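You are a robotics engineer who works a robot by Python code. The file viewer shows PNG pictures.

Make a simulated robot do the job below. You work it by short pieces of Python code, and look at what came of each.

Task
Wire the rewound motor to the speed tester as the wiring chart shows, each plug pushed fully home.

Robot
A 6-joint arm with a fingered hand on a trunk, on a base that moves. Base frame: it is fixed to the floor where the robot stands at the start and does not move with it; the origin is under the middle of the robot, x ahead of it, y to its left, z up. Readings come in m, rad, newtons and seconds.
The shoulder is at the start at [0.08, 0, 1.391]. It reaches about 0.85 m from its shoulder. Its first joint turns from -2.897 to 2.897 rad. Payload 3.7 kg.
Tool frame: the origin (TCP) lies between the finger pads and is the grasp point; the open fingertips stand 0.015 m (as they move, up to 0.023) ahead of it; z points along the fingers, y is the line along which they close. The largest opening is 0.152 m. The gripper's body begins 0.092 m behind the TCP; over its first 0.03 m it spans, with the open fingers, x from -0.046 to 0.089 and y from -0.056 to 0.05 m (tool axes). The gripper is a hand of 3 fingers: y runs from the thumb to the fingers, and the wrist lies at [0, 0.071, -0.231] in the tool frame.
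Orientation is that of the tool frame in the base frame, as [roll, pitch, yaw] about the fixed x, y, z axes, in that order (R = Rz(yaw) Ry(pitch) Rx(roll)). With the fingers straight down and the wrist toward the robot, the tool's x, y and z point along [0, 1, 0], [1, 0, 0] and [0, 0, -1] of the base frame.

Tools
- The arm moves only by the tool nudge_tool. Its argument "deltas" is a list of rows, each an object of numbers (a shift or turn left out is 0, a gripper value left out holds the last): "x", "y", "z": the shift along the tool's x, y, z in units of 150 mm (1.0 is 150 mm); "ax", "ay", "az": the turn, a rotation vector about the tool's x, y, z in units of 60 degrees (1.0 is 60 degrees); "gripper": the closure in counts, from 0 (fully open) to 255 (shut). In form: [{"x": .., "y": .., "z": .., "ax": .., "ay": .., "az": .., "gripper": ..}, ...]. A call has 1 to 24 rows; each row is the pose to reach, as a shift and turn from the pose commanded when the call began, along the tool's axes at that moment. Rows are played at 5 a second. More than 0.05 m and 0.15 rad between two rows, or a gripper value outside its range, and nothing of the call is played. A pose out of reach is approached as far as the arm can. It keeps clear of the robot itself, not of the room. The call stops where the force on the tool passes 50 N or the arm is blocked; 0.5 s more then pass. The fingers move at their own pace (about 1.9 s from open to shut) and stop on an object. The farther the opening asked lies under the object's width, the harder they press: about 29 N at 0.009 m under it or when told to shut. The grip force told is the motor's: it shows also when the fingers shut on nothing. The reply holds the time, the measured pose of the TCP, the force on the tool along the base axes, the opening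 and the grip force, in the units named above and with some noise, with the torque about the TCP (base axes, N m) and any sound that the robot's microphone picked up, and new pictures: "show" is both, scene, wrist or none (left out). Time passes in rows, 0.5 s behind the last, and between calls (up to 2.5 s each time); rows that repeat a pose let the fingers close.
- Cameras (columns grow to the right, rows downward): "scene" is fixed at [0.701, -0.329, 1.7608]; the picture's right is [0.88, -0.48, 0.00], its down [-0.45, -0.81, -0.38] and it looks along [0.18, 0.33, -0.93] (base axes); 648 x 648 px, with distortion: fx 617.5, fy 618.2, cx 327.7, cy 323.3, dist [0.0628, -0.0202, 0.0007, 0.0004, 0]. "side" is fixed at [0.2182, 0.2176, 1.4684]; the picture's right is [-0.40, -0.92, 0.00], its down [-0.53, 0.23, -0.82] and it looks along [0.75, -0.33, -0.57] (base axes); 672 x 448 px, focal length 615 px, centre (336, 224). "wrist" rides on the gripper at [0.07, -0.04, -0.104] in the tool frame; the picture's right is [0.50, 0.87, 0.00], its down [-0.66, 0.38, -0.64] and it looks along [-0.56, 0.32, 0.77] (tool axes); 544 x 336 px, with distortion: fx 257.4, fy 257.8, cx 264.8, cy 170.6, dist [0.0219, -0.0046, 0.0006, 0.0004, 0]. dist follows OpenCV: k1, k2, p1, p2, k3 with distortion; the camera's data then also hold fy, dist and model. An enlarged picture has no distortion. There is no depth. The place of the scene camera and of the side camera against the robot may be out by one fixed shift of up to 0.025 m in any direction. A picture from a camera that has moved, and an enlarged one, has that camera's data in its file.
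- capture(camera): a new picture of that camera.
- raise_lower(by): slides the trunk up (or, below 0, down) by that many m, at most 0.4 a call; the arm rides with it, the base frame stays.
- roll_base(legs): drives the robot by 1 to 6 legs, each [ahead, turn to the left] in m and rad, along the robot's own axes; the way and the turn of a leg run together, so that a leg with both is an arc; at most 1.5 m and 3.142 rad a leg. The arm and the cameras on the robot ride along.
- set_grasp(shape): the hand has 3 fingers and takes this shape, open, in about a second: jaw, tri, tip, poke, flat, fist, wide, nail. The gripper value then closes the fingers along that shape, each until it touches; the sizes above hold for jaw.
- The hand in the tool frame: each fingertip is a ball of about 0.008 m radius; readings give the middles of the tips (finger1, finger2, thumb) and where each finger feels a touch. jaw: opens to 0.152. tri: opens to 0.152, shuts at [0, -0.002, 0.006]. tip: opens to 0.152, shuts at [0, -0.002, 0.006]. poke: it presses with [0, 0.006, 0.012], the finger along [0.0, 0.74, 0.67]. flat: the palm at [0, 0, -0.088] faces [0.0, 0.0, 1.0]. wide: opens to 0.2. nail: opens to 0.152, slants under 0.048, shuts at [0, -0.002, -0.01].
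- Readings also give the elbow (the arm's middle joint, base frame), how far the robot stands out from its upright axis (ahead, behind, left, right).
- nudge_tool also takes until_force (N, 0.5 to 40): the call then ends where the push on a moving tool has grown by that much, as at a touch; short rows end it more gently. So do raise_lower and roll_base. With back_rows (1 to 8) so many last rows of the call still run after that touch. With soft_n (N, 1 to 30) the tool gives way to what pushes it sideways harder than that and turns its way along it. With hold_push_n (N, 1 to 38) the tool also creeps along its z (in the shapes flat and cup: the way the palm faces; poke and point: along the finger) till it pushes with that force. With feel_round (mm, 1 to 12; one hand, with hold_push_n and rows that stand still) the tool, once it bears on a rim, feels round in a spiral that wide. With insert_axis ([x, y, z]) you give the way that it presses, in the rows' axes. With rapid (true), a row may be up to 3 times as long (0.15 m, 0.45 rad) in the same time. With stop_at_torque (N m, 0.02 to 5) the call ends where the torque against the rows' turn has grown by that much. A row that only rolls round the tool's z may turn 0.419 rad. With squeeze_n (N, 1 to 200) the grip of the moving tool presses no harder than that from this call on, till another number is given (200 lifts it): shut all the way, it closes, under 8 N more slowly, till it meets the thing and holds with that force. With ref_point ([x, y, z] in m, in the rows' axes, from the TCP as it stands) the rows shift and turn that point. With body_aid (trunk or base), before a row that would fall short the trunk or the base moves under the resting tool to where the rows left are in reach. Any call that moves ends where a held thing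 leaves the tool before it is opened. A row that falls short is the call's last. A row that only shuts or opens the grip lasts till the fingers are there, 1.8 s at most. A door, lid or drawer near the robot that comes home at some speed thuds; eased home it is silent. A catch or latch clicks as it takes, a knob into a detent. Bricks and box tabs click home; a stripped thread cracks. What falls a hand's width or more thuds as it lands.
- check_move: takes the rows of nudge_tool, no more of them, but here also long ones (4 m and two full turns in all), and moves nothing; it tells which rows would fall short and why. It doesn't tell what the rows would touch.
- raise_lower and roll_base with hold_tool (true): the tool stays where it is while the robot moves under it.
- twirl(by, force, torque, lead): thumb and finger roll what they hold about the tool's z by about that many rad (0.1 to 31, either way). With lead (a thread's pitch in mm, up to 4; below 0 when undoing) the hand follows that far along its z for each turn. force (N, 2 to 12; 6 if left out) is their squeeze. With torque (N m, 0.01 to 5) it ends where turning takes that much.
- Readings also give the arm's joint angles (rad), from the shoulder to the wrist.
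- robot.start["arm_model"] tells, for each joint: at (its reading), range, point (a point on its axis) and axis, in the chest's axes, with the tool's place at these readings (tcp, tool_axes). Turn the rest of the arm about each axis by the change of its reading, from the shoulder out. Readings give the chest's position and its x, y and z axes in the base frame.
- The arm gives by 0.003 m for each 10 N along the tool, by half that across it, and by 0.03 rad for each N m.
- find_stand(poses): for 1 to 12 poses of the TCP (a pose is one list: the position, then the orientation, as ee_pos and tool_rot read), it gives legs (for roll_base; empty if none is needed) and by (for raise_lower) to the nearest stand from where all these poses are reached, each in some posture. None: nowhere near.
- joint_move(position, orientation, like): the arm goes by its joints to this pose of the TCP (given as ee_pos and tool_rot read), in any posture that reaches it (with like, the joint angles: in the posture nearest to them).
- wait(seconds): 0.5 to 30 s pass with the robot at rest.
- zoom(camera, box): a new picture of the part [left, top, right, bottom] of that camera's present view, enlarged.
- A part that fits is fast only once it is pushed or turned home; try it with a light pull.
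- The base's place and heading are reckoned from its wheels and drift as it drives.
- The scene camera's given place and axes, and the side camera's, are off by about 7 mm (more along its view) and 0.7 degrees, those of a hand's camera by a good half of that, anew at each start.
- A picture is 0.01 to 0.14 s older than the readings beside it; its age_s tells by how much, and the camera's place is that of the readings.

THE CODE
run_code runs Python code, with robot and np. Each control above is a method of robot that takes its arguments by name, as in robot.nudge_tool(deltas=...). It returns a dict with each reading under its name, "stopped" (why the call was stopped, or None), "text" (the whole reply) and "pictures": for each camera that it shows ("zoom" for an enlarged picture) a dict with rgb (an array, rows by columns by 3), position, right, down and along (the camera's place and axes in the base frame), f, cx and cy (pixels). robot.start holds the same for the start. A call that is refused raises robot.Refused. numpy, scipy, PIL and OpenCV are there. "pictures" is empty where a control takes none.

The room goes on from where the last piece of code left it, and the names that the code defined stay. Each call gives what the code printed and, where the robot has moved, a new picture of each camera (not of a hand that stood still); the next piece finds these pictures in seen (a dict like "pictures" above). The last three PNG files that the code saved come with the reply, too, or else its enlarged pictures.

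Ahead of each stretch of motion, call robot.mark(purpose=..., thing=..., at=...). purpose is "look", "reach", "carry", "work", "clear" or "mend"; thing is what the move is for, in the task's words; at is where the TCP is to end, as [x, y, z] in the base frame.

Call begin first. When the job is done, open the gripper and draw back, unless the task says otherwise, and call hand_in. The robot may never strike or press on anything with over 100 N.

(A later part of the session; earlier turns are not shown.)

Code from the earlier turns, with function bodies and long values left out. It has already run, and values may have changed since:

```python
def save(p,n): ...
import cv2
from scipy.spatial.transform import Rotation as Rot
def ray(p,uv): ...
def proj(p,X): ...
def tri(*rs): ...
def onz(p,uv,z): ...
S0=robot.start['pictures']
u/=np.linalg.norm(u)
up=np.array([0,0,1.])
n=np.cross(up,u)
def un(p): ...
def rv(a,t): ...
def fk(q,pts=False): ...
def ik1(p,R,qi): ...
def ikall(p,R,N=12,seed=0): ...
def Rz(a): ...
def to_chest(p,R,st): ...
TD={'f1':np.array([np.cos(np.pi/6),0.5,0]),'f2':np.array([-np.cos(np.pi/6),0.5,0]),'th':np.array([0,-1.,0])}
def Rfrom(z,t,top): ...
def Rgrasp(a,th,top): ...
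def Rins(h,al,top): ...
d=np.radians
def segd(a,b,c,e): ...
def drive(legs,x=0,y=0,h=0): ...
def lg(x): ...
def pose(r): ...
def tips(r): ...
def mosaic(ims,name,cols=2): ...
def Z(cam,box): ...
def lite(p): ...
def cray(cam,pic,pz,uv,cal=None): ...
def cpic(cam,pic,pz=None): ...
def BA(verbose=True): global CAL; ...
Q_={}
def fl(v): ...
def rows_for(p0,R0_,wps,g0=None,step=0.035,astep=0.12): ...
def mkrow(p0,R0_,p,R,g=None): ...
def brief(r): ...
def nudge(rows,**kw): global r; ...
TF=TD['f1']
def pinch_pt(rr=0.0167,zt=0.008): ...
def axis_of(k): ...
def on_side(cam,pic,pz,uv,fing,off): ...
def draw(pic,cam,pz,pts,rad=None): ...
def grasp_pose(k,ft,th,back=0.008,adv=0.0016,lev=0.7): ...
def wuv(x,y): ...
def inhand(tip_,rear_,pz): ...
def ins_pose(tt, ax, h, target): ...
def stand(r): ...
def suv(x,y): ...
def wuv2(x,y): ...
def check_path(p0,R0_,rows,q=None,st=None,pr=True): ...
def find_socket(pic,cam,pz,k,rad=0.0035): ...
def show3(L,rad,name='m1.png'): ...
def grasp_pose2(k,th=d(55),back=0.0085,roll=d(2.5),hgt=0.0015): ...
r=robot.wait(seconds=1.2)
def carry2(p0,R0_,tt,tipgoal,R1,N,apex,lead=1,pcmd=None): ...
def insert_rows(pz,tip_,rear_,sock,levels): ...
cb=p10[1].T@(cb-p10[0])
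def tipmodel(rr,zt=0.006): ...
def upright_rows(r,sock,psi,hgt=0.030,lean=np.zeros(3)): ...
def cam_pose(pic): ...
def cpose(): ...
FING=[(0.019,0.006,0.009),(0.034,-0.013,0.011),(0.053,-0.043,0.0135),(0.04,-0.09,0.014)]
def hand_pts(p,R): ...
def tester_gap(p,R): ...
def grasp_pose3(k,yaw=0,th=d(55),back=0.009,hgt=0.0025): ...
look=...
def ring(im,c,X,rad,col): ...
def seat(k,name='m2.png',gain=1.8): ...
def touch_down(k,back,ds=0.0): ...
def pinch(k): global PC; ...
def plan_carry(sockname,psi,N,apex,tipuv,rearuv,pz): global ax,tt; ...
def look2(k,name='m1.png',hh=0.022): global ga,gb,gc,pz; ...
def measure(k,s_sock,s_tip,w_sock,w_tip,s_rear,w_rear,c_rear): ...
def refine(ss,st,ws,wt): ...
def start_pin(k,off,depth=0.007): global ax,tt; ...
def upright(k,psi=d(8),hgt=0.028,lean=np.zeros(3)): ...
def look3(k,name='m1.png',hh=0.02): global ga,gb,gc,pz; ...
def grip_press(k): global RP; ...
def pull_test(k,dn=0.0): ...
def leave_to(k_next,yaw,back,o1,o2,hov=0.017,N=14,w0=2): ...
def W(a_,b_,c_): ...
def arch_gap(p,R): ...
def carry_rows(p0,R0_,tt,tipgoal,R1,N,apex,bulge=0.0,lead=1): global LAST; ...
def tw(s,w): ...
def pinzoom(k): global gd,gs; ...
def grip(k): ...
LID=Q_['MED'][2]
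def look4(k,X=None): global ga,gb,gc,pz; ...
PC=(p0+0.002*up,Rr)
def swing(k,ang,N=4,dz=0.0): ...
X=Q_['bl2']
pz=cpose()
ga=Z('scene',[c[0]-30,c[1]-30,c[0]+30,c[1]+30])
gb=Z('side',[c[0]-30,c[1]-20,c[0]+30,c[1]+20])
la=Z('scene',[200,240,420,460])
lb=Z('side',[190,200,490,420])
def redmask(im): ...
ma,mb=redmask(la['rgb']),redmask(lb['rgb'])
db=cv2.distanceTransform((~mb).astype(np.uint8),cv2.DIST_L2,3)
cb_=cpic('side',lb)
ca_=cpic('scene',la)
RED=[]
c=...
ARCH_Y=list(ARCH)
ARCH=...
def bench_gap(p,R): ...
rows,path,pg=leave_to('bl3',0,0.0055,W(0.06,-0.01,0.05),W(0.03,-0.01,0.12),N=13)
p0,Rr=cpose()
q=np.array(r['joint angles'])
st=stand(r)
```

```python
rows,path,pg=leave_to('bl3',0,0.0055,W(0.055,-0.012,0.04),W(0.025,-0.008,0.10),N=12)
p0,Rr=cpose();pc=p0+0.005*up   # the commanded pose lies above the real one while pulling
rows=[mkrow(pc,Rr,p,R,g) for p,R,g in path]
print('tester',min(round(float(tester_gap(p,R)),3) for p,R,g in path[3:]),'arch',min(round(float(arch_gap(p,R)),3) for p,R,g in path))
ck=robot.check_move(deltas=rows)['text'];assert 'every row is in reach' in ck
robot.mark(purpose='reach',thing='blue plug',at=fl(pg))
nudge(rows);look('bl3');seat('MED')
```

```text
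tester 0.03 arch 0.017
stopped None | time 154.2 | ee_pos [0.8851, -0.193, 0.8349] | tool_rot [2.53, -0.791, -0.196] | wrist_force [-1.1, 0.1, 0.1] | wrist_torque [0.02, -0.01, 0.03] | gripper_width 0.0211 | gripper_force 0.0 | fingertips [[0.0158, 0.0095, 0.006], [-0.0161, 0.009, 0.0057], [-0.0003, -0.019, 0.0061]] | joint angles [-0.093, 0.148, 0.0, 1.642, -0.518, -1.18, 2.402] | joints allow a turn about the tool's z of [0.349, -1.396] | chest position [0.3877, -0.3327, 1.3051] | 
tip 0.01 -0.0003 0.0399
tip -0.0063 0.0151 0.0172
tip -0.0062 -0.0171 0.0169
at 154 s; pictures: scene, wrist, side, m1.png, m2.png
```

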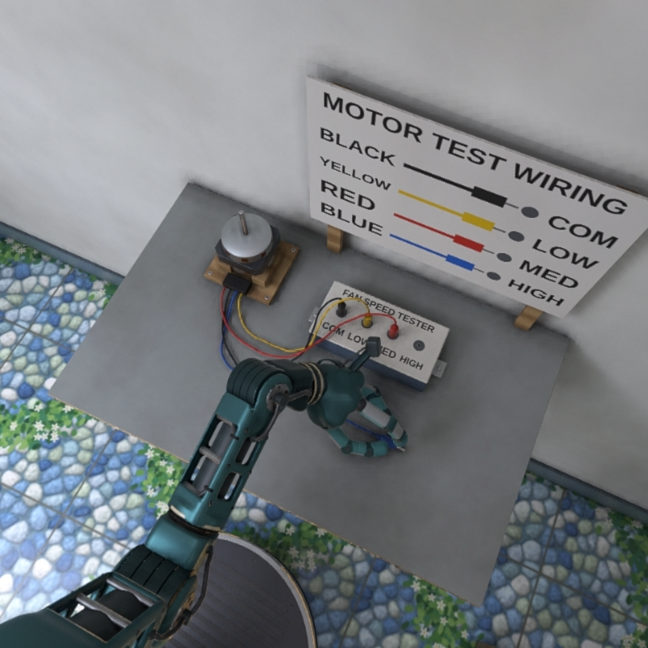

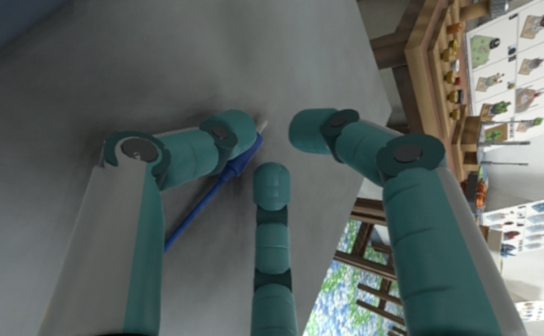

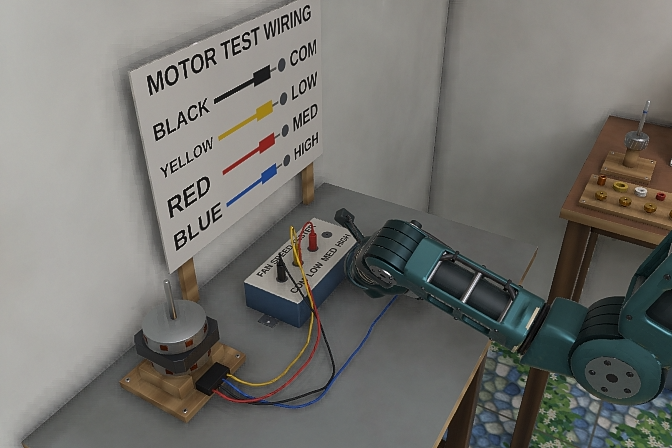

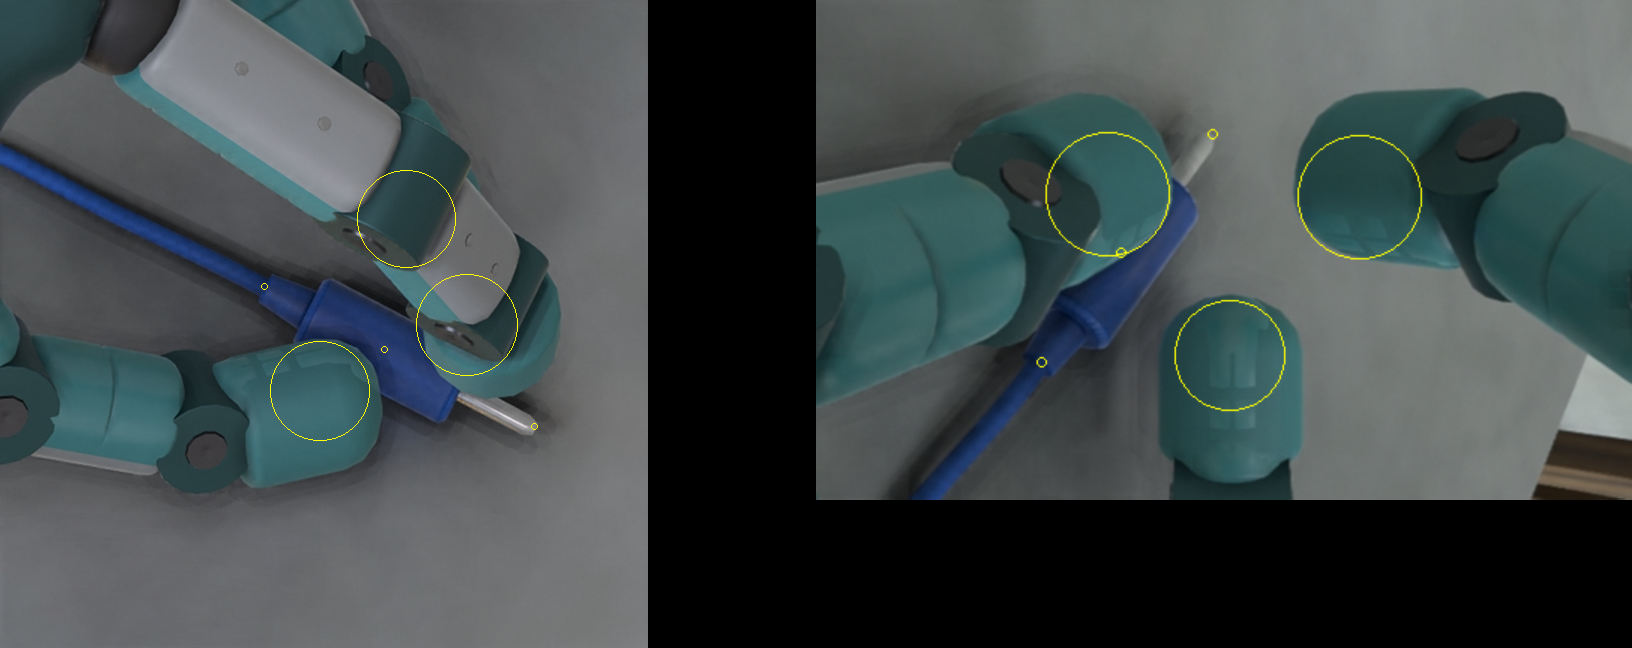

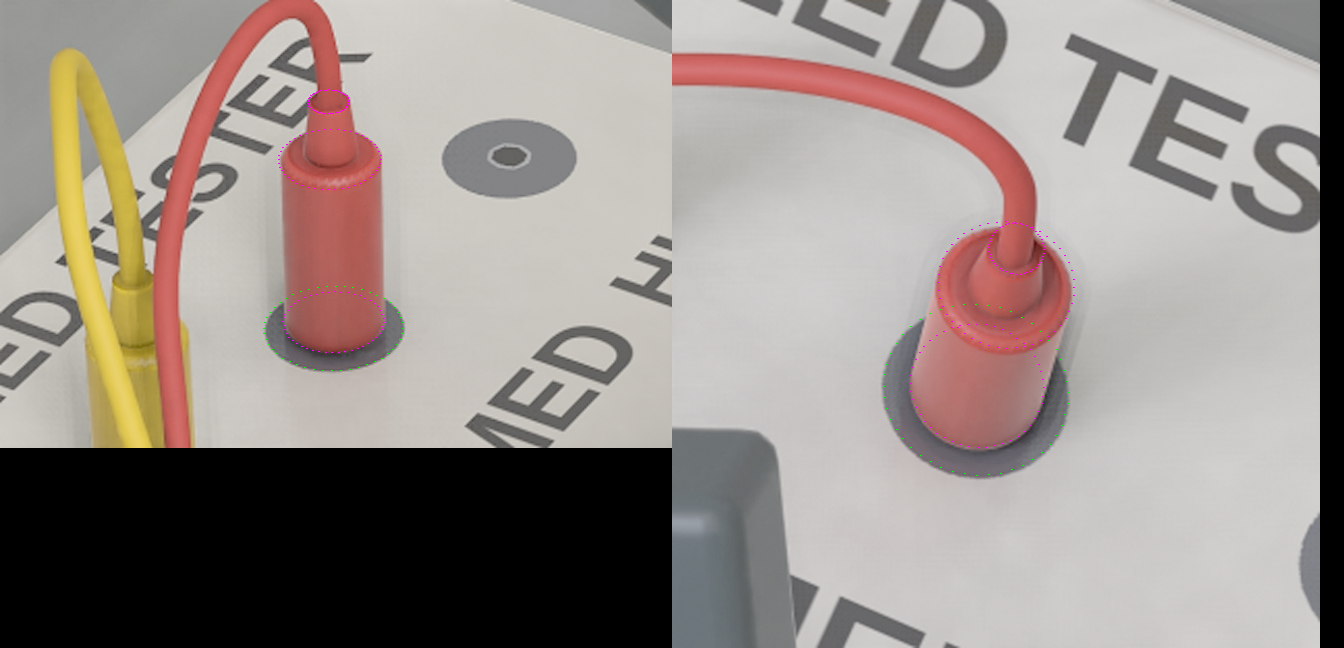

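```python
touch_down('bl3',0.005,0.0003)
```

```text
stopped stopped in row 9: the force on the tool changed by as much as was asked; the commanded pose now lies on the row's line, as far along as the tool got | time 156.6 | ee_pos [0.8845, -0.1949, 0.8199] | tool_rot [2.53, -0.798, -0.193] | wrist_force [0.4, -0.1, 2.6] | wrist_torque [-0.01, -0.03, 0.02] | gripper_width 0.0204 | gripper_force 0.0 | fingertips [[0.0158, 0.0095, 0.006], [-0.0161, 0.009, 0.0057], [-0.0001, -0.0173, 0.0062]] | touch [None, [-0.024, 0.0078, 0.0112], [-0.0054, -0.0201, 0.0162]] | joint angles [-0.091, 0.141, 0.0, 1.592, -0.536, -1.126, 2.433] | joints allow a turn about the tool's z of [0.349, -1.571] | chest position [0.3872, -0.3329, 1.305] | stopped in row 9 the force on the tool changed by as much as was asked; the commanded pose now lies on the row's line, as far along as the tool got | 
tip 0.0126 0.0003 0.0256
tip -0.0037 0.0156 0.0028
tip -0.0028 -0.0152 0.0034
touch -0.0034 0.0184 -0.0065
touch 0.002 -0.0151 -0.0073
at 157 s; pictures: scene, wrist, side, m1.png
```

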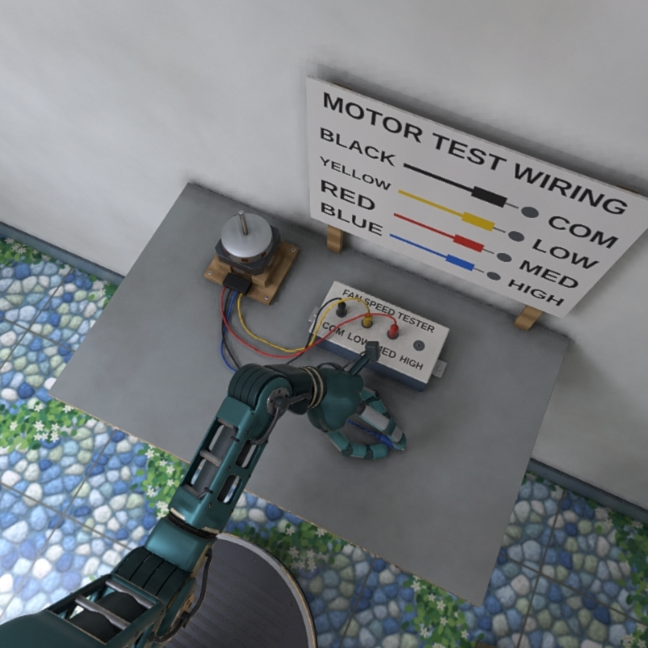

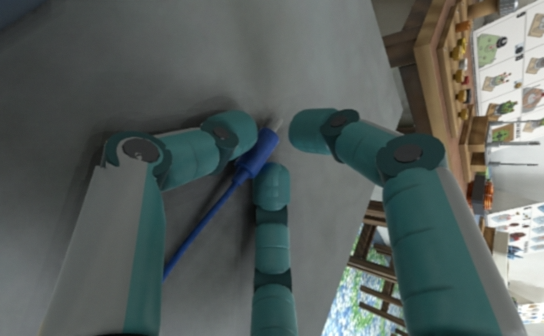

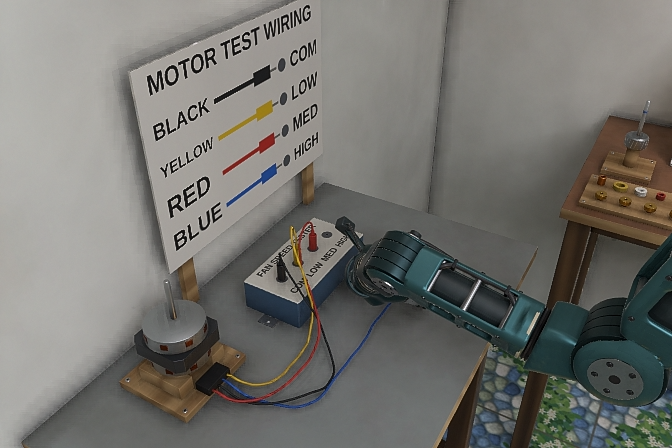

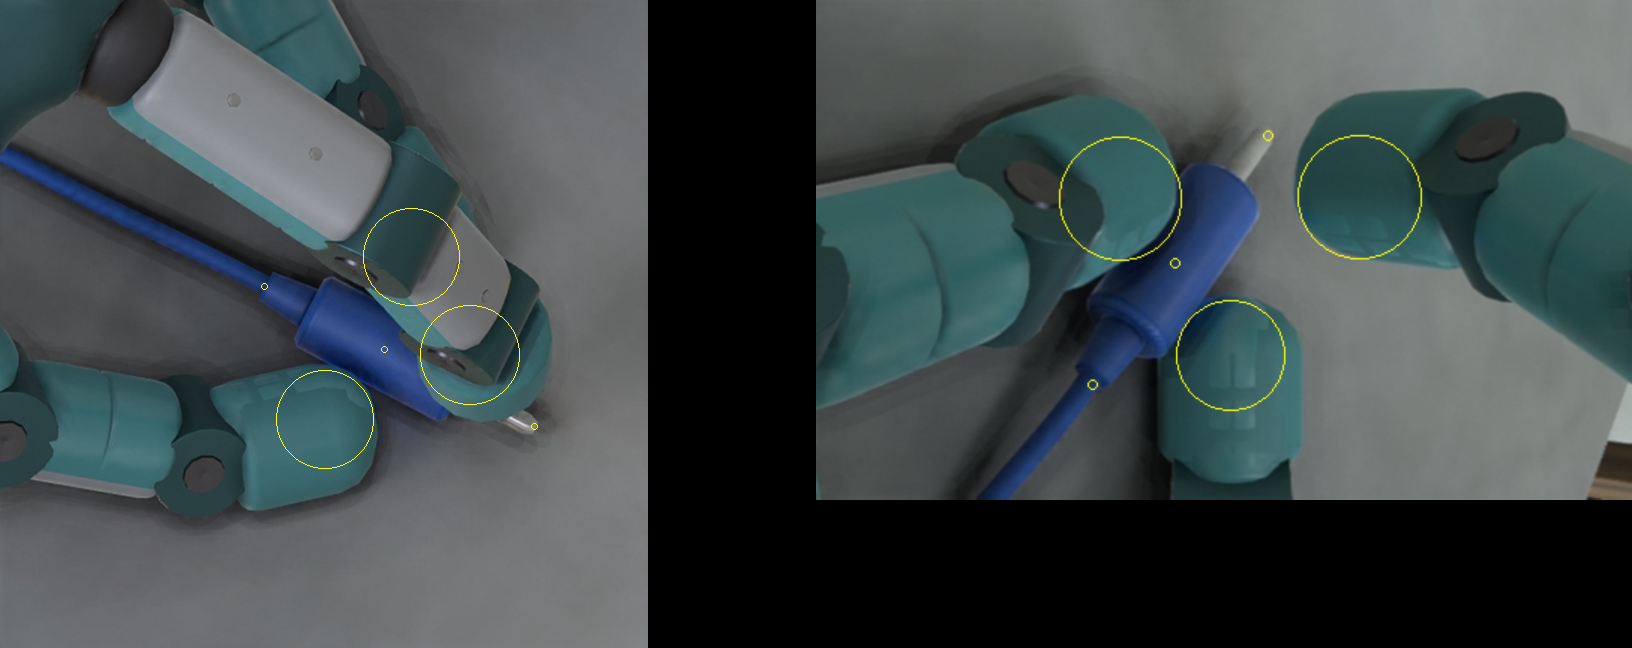

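```python
pinch('bl3')
p0,Rr=PC; nudge([mkrow(p0,Rr,p0+dz*up,Rr) for dz in(0,0,0.001,0.002)],squeeze_n=7); PC=(p0+0.002*up,Rr); look('bl3')
```

```text
stopped None | time 158.1 | ee_pos [0.8859, -0.1937, 0.8186] | tool_rot [2.532, -0.804, -0.194] | wrist_force [0.5, -0.5, 8.4] | wrist_torque [0.01, -0.04, 0.03] | gripper_width 0.0149 | gripper_force 9.2 | fingertips [[0.003, 0.002, 0.0004], [-0.0125, 0.0074, 0.0055], [-0.0001, -0.014, 0.005]] | touch [[-0.0003, 0.0015, 0.0083], [-0.0107, 0.0019, 0.0061], [-0.004, -0.0116, 0.0077]] | joint angles [-0.093, 0.141, 0.0, 1.58, -0.543, -1.11, 2.442] | joints allow a turn about the tool's z of [0.349, -1.745] | chest position [0.3875, -0.3335, 1.3055] | 
tip -0.0004 0.001 0.0135
tip -0.0023 0.0133 0.0016
tip -0.0028 -0.0114 0.0023
touch 0.0043 0.0021 0.0065
touch -0.0025 0.0076 0.0004
touch -0.0018 -0.0075 -0.0011
stopped None | time 159.0 | ee_pos [0.8859, -0.1937, 0.8187] | tool_rot [2.528, -0.802, -0.19] | wrist_force [0.7, 0.7, 4.7] | wrist_torque [0.0, -0.02, 0.04] | gripper_width 0.0155 | gripper_force 7.1 | fingertips [[0.0032, 0.0012, 0.0013], [-0.0125, 0.0074, 0.0055], [-0.0001, -0.014, 0.005]] | touch [None, [-0.0098, 0.0024, 0.0049], [-0.0042, -0.0115, 0.0078]] | joint angles [-0.093, 0.141, 0.0, 1.581, -0.541, -1.112, 2.44] | joints allow a turn about the tool's z of [0.349, -1.745] | chest position [0.388, -0.3335, 1.3054] | 
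tip -0.0008 -0.0004 0.0143
tip -0.0033 0.0127 0.0031
tip -0.0037 -0.012 0.0038
touch -0.0039 0.007 0.0034
touch -0.0027 -0.0079 0.0002
at 159 s; pictures: scene, wrist, side, m1.png
```

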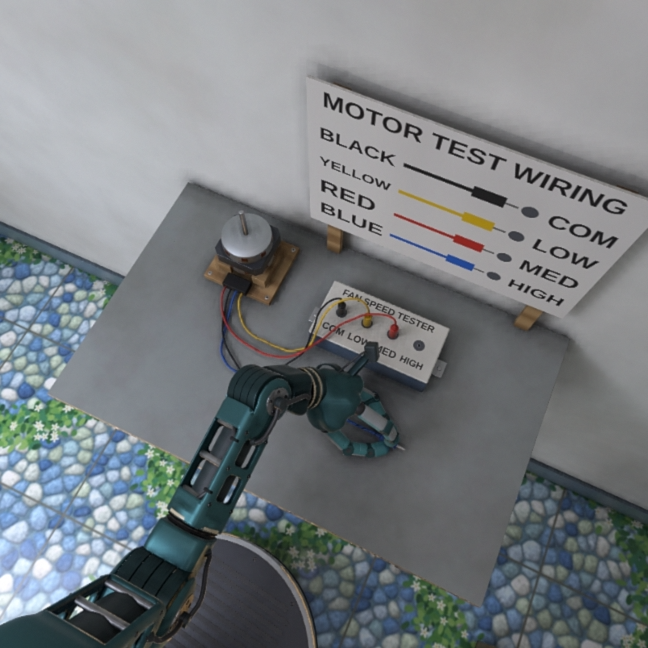

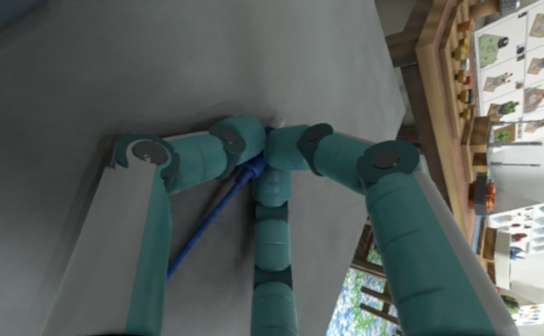

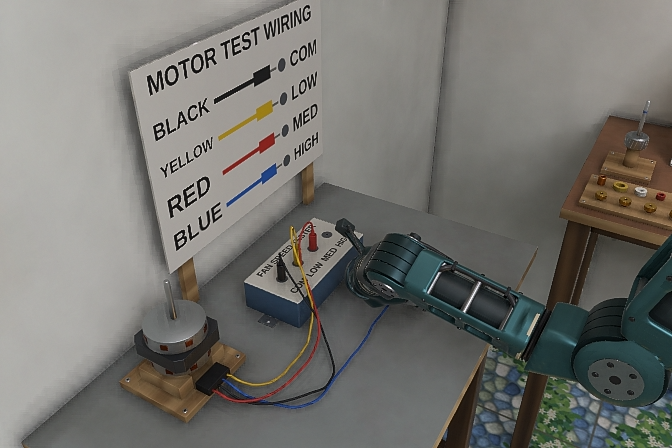

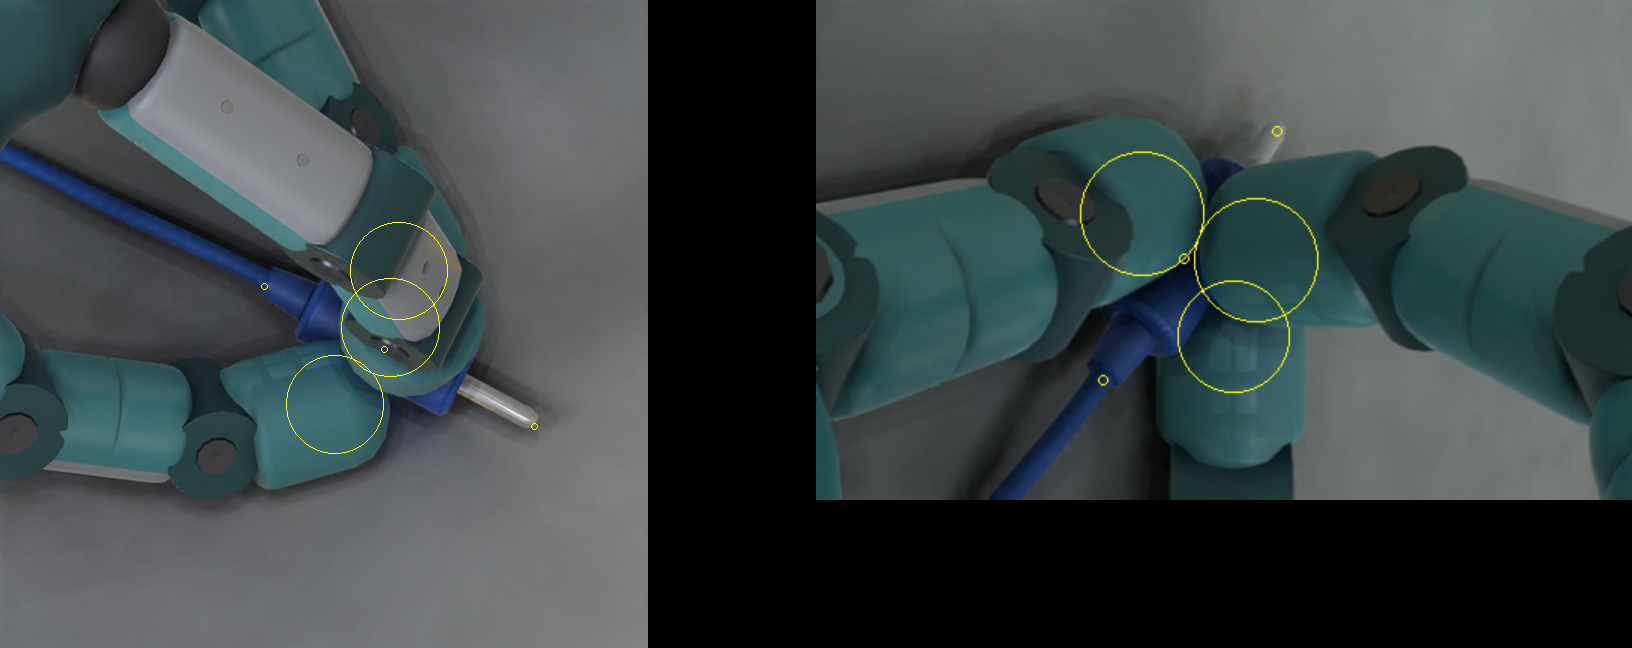

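```python
BULGE=0.015;LEAD=1
rows,pi_,ok=plan_carry('HIGH',d(20),16,0.895,((536,423),(1280,128)),((270,283),(1104,377)),pz)
print(ok)
print('arch',[round(float(arch_gap(p,R)),3) for p,R,X in LAST]);print('bench',[round(float(bench_gap(p,R)),3) for p,R,X in LAST])
print('steps',[(round(float(np.linalg.norm(b[0]-a[0])),3),round(float(Rot.from_matrix(a[1].T@b[1]).magnitude()),3)) for a,b in zip(LAST[:-1],LAST[1:])])
```

```text
[ 0.903  -0.2189  0.8074] [np.float64(1.4939881260361943e-06), np.float64(1.4939881259792538e-06)] [ 0.8757 -0.1782  0.8073] [np.float64(0.00024935030347622897), np.float64(0.000249350303476309)] 0.04904342990216973
tip in tool [0.0079 0.0039 0.0316] axis [0.4939 0.2885 0.8203] alpha 34.88761711758773
tip [array([0.709, 0.6  , 0.807]), array([0.709, 0.6  , 0.813]), array([0.71 , 0.601, 0.823]), array([0.71 , 0.604, 0.834]), array([0.709, 0.609, 0.845]), array([0.707, 0.617, 0.855]), array([0.705, 0.629, 0.864]), array([0.702, 0.642, 0.871]), array([0.698, 0.658, 0.877]), array([0.694, 0.674, 0.881]), array([0.69 , 0.691, 0.882]), array([0.685, 0.706, 0.882]), array([0.68 , 0.72 , 0.881]), array([0.676, 0.731, 0.878]), array([0.672, 0.739, 0.874]), array([0.669, 0.744, 0.87 ]), array([0.666, 0.747, 0.865]), array([0.664, 0.748, 0.861])]
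[0.032, 0.032, 0.031, 0.029, 0.034, 0.04, 0.042, 0.041, 0.04, 0.043, 0.047, 0.045, 0.042, 0.037, 0.031, 0.025, 0.018, 0.014]
0 [0.6783 0.6007 0.8182] [-0.1   0.14  0.    1.58 -0.54 -1.12  2.44] 0.0 cam [0.6092 0.6867 0.9293]
3 [0.6815 0.6046 0.8509] [ 0.01  0.18  0.    1.77 -0.28 -1.29  2.34] 0.0 cam [0.6396 0.6877 0.9768]
6 [0.6836 0.6293 0.8886] [ 0.17  0.33  0.    1.83  0.05 -1.49  2.36] 0.0 cam [0.6865 0.7054 1.0253]
9 [0.6812 0.674  0.9107] [ 0.29  0.5   0.    1.65  0.34 -1.52  2.48] 0.0 cam [0.7296 0.7409 1.0437]
12 [0.6771 0.718  0.9131] [ 0.39  0.64  0.    1.35  0.62 -1.4   2.54] 0.0 cam [0.7672 0.7743 1.0282]
15 [0.6757 0.7408 0.9014] [ 0.48  0.74  0.    0.99  0.94 -1.26  2.46] 0.0 cam [0.7994 0.786  0.986 ]
17 [0.6743 0.7436 0.892 ] [ 0.5   0.77  0.    0.83  1.06 -1.21  2.38] 0.0 cam [0.8068 0.7853 0.9642]
max cam n 0.786
every row is in reach
fingertips at the last pose, as now bent (base frame): [[0.999, -0.109, 0.887], [0.984, -0.102, 0.89], [1.007, -0.095, 0.89]]
True
arch [0.064, 0.076, 0.082, 0.075, 0.068, 0.063, 0.061, 0.061, 0.061, 0.059, 0.058, 0.055, 0.051, 0.049, 0.049, 0.048]
bench [0.017, 0.03, 0.044, 0.057, 0.069, 0.079, 0.087, 0.093, 0.097, 0.098, 0.095, 0.09, 0.084, 0.078, 0.071, 0.067]
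steps [(0.014, 0.106), (0.015, 0.106), (0.015, 0.106), (0.016, 0.106), (0.016, 0.106), (0.017, 0.106), (0.017, 0.106), (0.016, 0.106), (0.015, 0.106), (0.013, 0.106), (0.011, 0.106), (0.009, 0.106), (0.007, 0.106), (0.006, 0.106), (0.005, 0.0)]
at 159 s; pictures: scene, wrist, side
```

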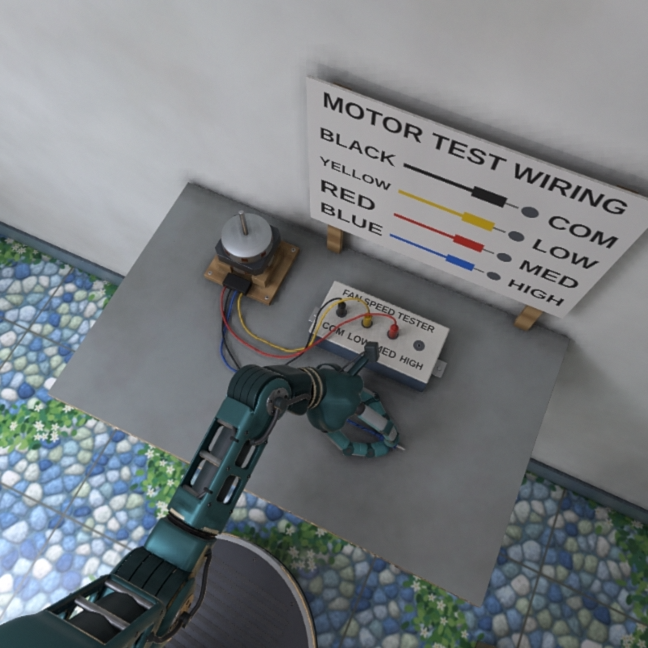

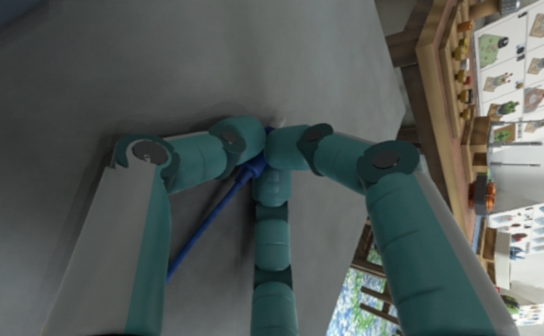

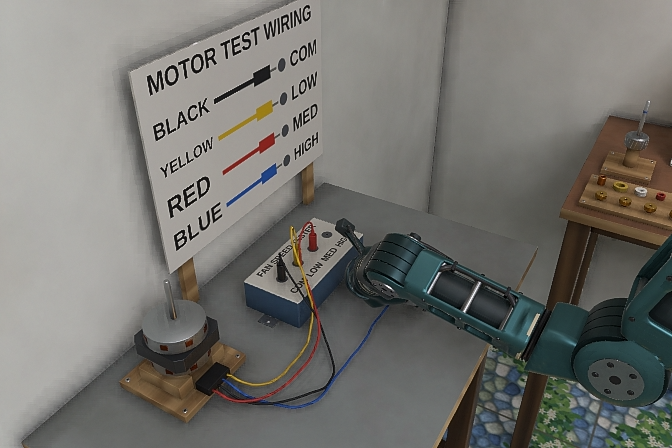

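```python
robot.mark(purpose='carry',thing='blue plug to HIGH',at=fl(pi_))
nudge(rows);look2('HIGH');pinzoom('HIGH')
```

```text
stopped stopped in row 16: the held thing left the tool; the commanded pose is now the measured one | time 162.5 | ee_pos [0.9875, -0.117, 0.9105] | tool_rot [-2.958, 0.246, -0.688] | wrist_force [-0.3, 0.7, -0.6] | wrist_torque [-0.03, 0.01, 0.0] | gripper_width 0.0101 | gripper_force 0.0 | fingertips [[0.0112, 0.0071, 0.0056], [-0.0106, 0.0071, 0.0062], [0.0004, -0.0126, 0.0063]] | joint angles [0.421, 0.688, 0.0, 1.222, 0.728, -1.354, 2.534] | joints allow a turn about the tool's z of [0.349, -1.047] | chest position [0.387, -0.3318, 1.3049] | stopped in row 16 the held thing left the tool; the commanded pose is now the measured one |
at 163 s; pictures: scene, wrist, side, m1.png, m2.png
```

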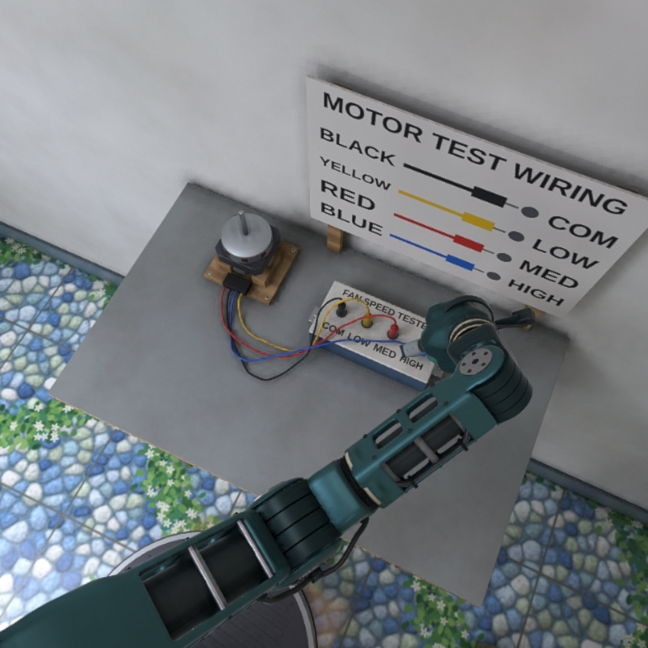

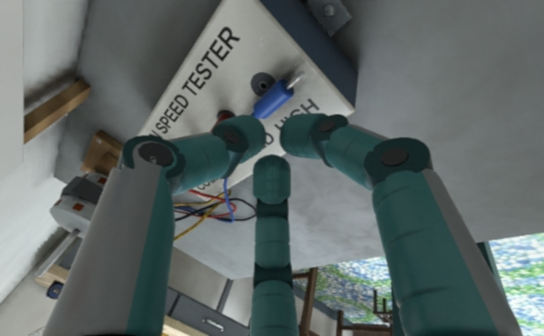

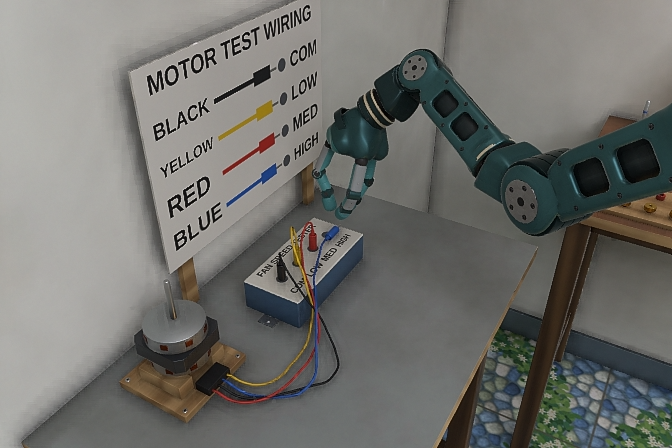

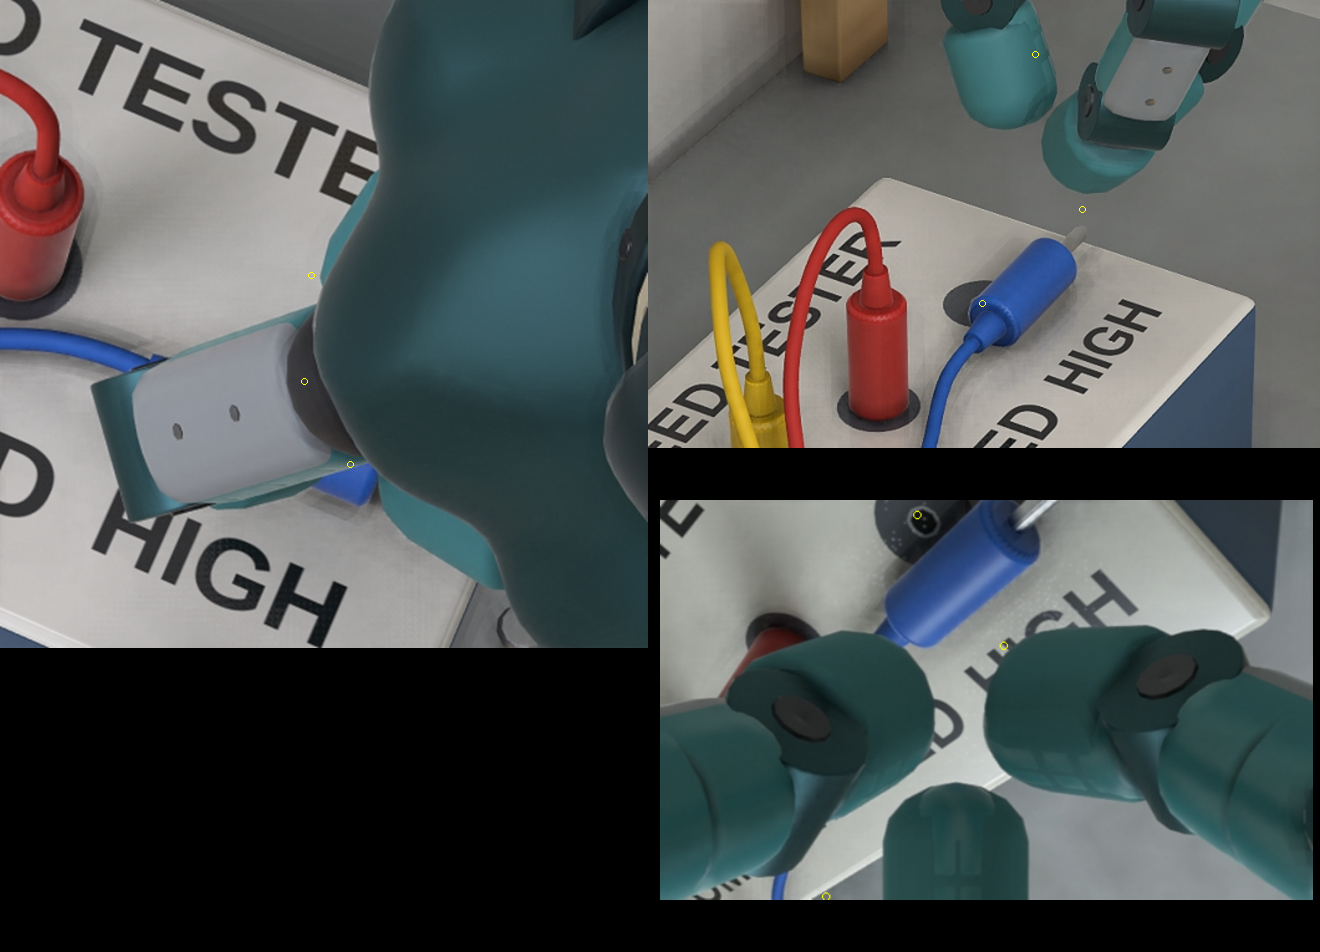

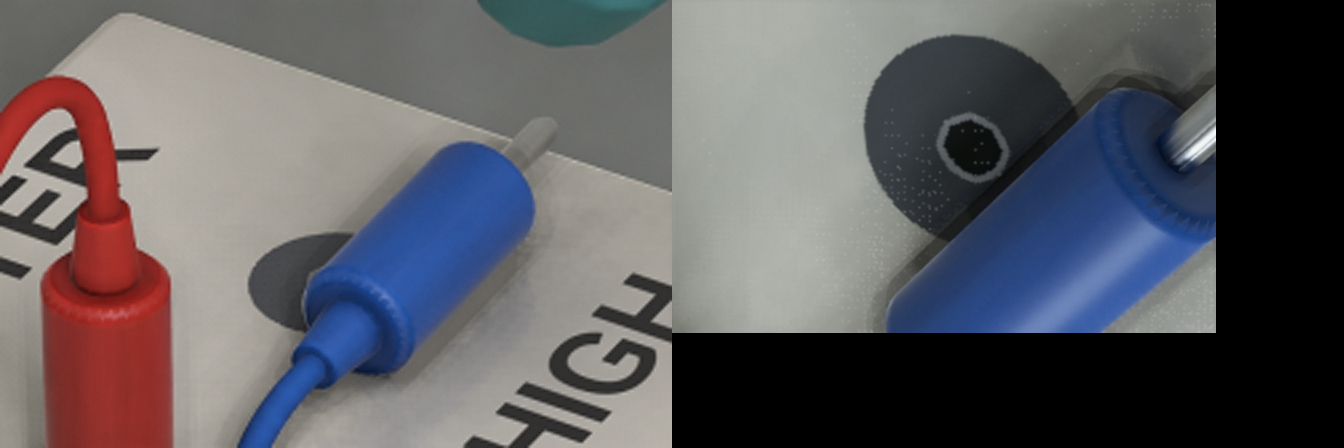

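```python
X=Q_['HIGH']+0.006*up-0.01*n;pz=cpose()
c=proj(cpic('scene',S0['scene']),X);ga=Z('scene',[c[0]-60,c[1]-45,c[0]+30,c[1]+45])
c=proj(cpic('side',S0['side']),X);gb=Z('side',[c[0]-30,c[1]-20,c[0]+30,c[1]+20])
gc=Z('wrist',[215,55,335,130])
show3([X],[0]);print(FING,cb,TD,TF)
la=Z('scene',[200,240,420,460]);lb=Z('side',[190,200,490,420]);mosaic([la['rgb'],lb['rgb']],'m2.png')
```

```text
[(0.019, 0.006, 0.009), (0.034, -0.013, 0.011), (0.053, -0.043, 0.0135), (0.04, -0.09, 0.014)] [ 0.079  -0.045  -0.1237] {'f1': array([0.866, 0.5  , 0.   ]), 'f2': array([-0.866,  0.5  ,  0.   ]), 'th': array([ 0., -1.,  0.])} [0.866 0.5   0.   ]
at 163 s; pictures: m1.png, m2.png
```

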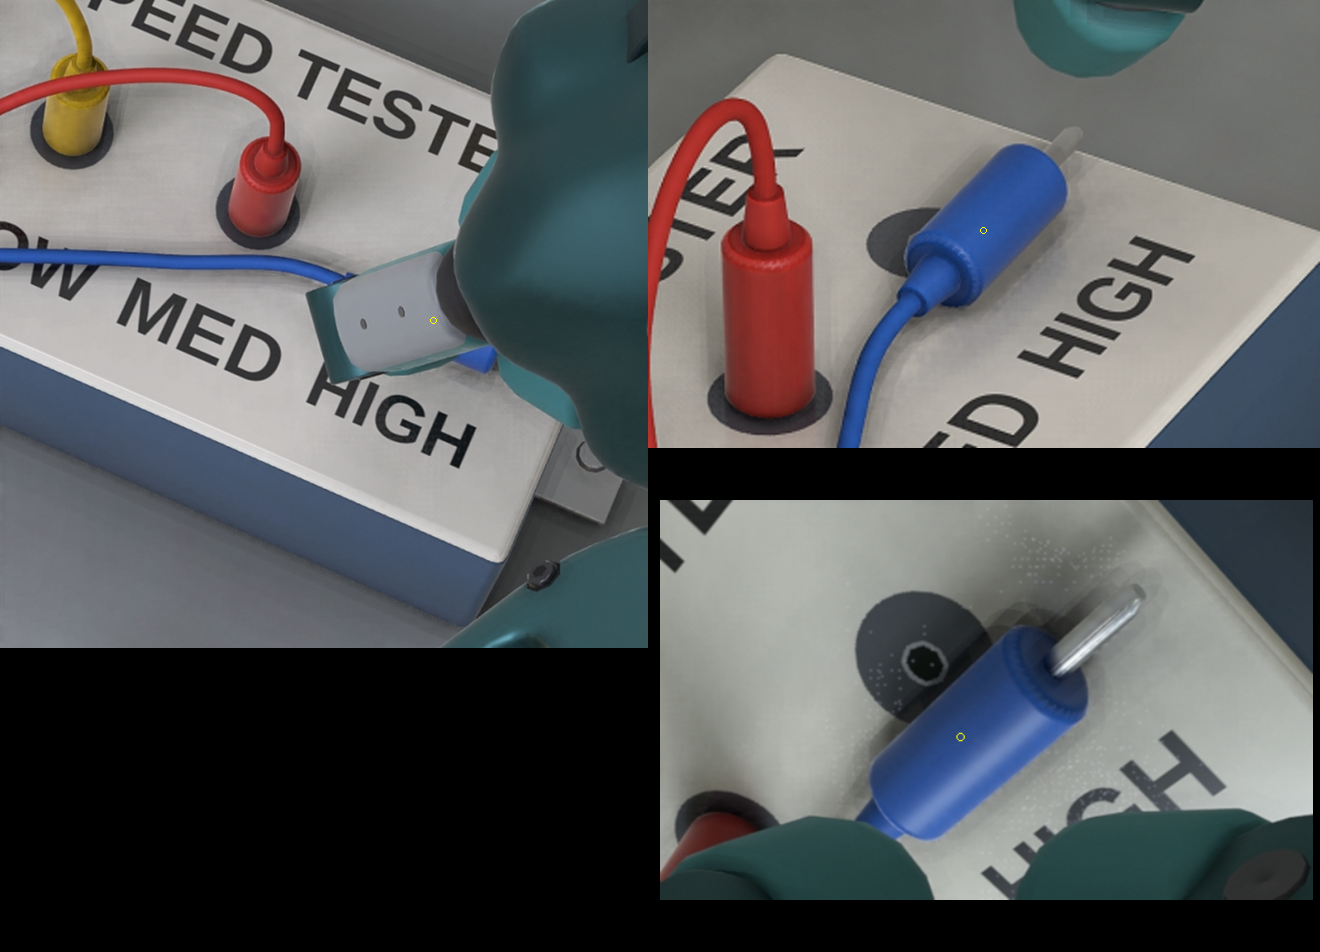

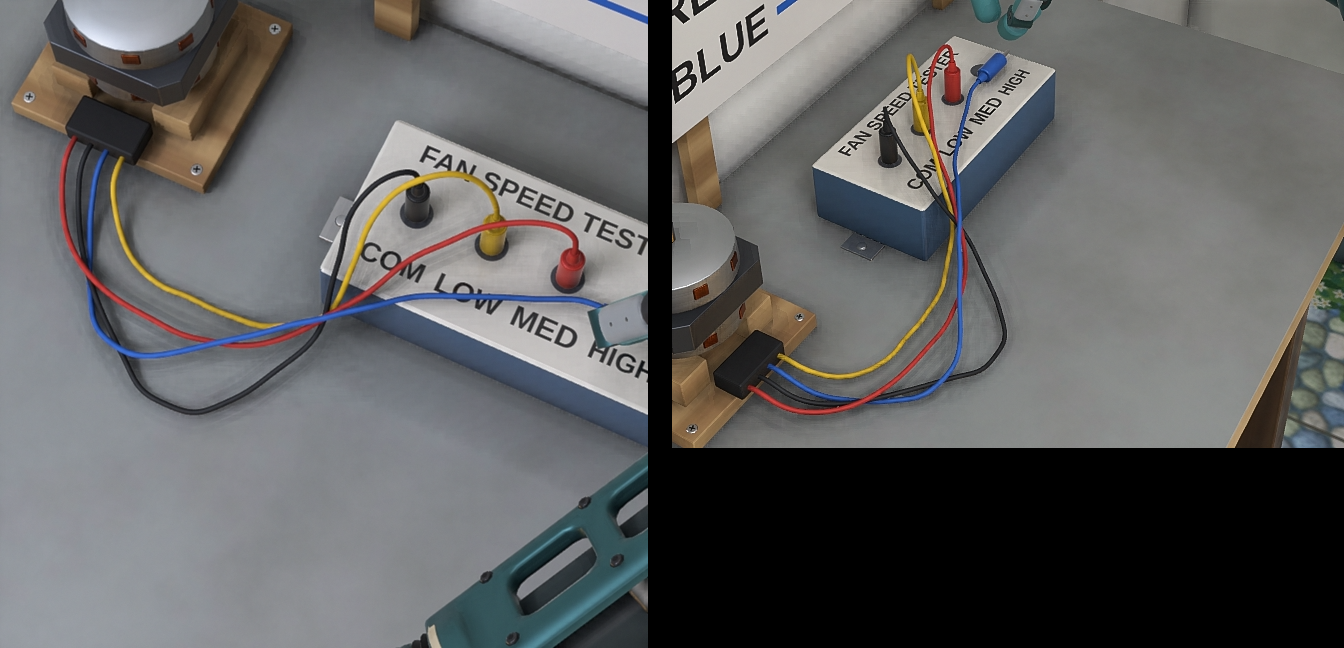

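```python
Q_['bl4tip'],e=tri(cray('side',gb,pz,suv(1076,132)),cray('wrist',gc,pz,wuv2(1139,594)));print(un(Q_['bl4tip']),e)
o,dv=cray('side',gb,pz,suv(912,302));Q_['bl4rear']=o+dv*(LID+0.0065-o[2])/dv[2];print(un(Q_['bl4rear']),np.linalg.norm(Q_['bl4tip']-Q_['bl4rear']))
a=axis_of('bl4');Q_['bl4']=Q_['bl4tip']-0.0275*a;Q_['bl4'][2]=LID+0.0063;print(un(Q_['bl4']),np.degrees(np.arctan2(a@n,a@u)))
print([un(A).round(3) for A in ARCH_Y])
PLUGS=[(Q_[k]+h*up,0.0065 if h<0.029 else 0.003) for k in('COM','LOW','MED') for h in (0.003,0.01,0.016,0.022,0.028,0.036,0.044)]
RA=[W(*p) for p in [(0.52,0.683,0.852),(0.529,0.695,0.86),(0.548,0.72,0.882),(0.566,0.734,0.895),(0.577,0.74,0.902),(0.589,0.744,0.906),(0.605,0.747,0.907),(0.616,0.747,0.90)]]
def gaps(p,R):
    H=hand_pts(p,R)
    return (min(np.linalg.norm(X-A)-w-wa for X,w in H for A,wa in PLUGS),min(np.linalg.norm(X-A)-w-0.002 for X,w in H for A in RA),min(np.linalg.norm(X-A)-w-0.002 for X,w in H for A in ARCH_Y),tester_gap(p,R))
for th in (25,35,40,45,50,55):
    print(th,[ (yaw,[int(round(1000*x)) for x in gaps(*grasp_pose3('bl4',d(yaw),th=d(th),back=0.005)[:2])]) for yaw in (-30,-15,0,15,30,45)])
```

```text
[0.6929 0.7382 0.8575] [np.float64(0.0007493504743552812), np.float64(0.0007493504743552417)]
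[0.6427 0.7368 0.8579] 0.050164944623865795
[0.6654 0.7375 0.8577] 1.6176641559889935
[array([0.56 , 0.742, 0.925]), array([0.545, 0.73 , 0.93 ]), array([0.53 , 0.71 , 0.905]), array([0.52, 0.69, 0.87]), array([0.51, 0.66, 0.83]), array([0.533, 0.746, 0.89 ]), array([0.52, 0.74, 0.9 ]), array([0.576, 0.746, 0.86 ]), array([0.576, 0.746, 0.875]), array([0.576, 0.746, 0.89 ]), array([0.576, 0.746, 0.91 ])]
25 [(-30, [12, 12, 22, -2]), (-15, [21, 13, 25, -2]), (0, [12, 14, 25, -2]), (15, [1, 4, 22, -2]), (30, [-9, -9, 12, -2]), (45, [-14, -7, 12, -2])]
35 [(-30, [10, 3, 8, -2]), (-15, [15, 2, 8, -2]), (0, [10, 4, 8, -2]), (15, [-1, 0, 8, -2]), (30, [-12, -9, 3, -2]), (45, [-14, -1, 8, -2])]
40 [(-30, [8, -2, 1, -2]), (-15, [12, -2, 0, -2]), (0, [9, -1, -2, -2]), (15, [-2, -1, 0, -2]), (30, [-11, -11, -1, -2]), (45, [-14, 2, 7, -2])]
45 [(-30, [2, -4, -6, -2]), (-15, [4, -7, -9, -2]), (0, [4, -7, -11, -2]), (15, [-2, -3, -10, -2]), (30, [-12, -8, -2, -2]), (45, [-12, 6, 8, -2])]
50 [(-30, [-4, -11, -11, -2]), (-15, [-3, -12, -17, -2]), (0, [-3, -12, -21, -2]), (15, [-4, -3, -19, -2]), (30, [-13, -8, -3, -2]), (45, [-12, 8, 7, -2])]
55 [(-30, [-10, -12, -8, -2]), (-15, [-11, -16, -23, -2]), (0, [-10, -17, -29, -2]), (15, [-11, -7, -16, -2]), (30, [-13, -5, -4, -2]), (45, [-12, 11, 6, -2])]
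at 163 s; pictures: none, as the robot has not moved
```

```python
def body_gap(p,R,A):
    v=R.T@(A-p);dz=max(0,v[2]+0.088,-0.2-v[2]);rad=np.hypot(v[0],v[1])-0.04
    return np.hypot(dz,max(0,rad)) if (dz>0 or rad>0) else max(rad,-0.088-v[2] if False else rad,v[2]+0.088)
def gaps2(p,R):
    H=hand_pts(p,R)[:54];g=lambda L:min(min(min(np.linalg.norm(X-A)-w for X,w in H),body_gap(p,R,A))-wa for A,wa in L)
    return [int(round(1000*x)) for x in (g(PLUGS),g([(A,0.002) for A in RA]),g([(A,0.002) for A in ARCH_Y]))]
for th in (42,45,48,51,55):
    print(th,[(yaw,gaps2(*grasp_pose3('bl4',d(yaw),th=d(th),back=0.006)[:2])) for yaw in (-10,-5,0,5,10)])
q=np.array(r['joint angles']);st=stand(r)
for al in (38,42,45):
  for ps in (20,25,30):
    ax_=np.sin(d(al))*TF+np.cos(d(al))*np.array([0,0,1]);tt_=np.array([-0.007,-0.004,0.005])+0.034*ax_
    p,R=ins_pose(tt_,ax_,Rz(-d(ps))@u,Q_['HIGH']-0.006*up);qq,e=ik1(*to_chest(p,R,st),q);print(al,ps,qq.round(2),round(e,4),round(float(tester_gap(p,R)),4),gaps2(p,R))
```

```text
42 [(-10, [11, 7, -1]), (-5, [11, 6, -2]), (0, [8, 6, -2]), (5, [5, 7, 0]), (10, [1, 3, 3])]
45 [(-10, [7, 4, -7]), (-5, [7, 4, -8]), (0, [8, 4, -7]), (5, [5, 5, -5]), (10, [1, 2, -2])]
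48 [(-10, [5, 3, -13]), (-5, [5, 3, -14]), (0, [6, 3, -13]), (5, [4, 3, -11]), (10, [1, 1, -6])]
51 [(-10, [4, 2, -19]), (-5, [4, 0, -20]), (0, [4, -1, -19]), (5, [4, 0, -16]), (10, [-1, 1, -11])]
55 [(-10, [2, -3, -26]), (-5, [2, -4, -27]), (0, [3, -5, -27]), (5, [2, -4, -23]), (10, [-5, -4, -18])]
38 20 [ 0.52  0.82  0.    0.65  1.16 -1.18  2.26] 0.0 -0.0003 [24, 36, 71]
38 25 [ 0.52  0.73  0.    0.84  1.11 -1.14  2.4 ] 0.0 -0.0003 [23, 34, 70]
38 30 [ 0.51  0.65  0.    0.99  1.05 -1.09  2.52] 0.0 -0.0003 [21, 32, 68]
42 20 [ 0.54  0.88  0.    0.48  1.26 -1.17  2.15] 0.0 -0.0018 [24, 36, 71]
42 25 [ 0.54  0.75  0.    0.75  1.2  -1.14  2.33] 0.0 -0.0018 [23, 35, 70]
42 30 [ 0.53  0.66  0.    0.92  1.15 -1.08  2.46] 0.0 -0.0018 [21, 33, 69]
45 20 [ 0.55  0.97  0.    0.24  1.37 -1.16  2.  ] 0.0015 -0.0027 [24, 37, 71]
45 25 [ 0.55  0.77  0.    0.66  1.28 -1.14  2.27] 0.0 -0.0027 [23, 35, 70]
45 30 [ 0.55  0.67  0.    0.86  1.23 -1.08  2.4 ] 0.0 -0.0027 [21, 33, 69]
at 163 s; pictures: none, as the robot has not moved
```

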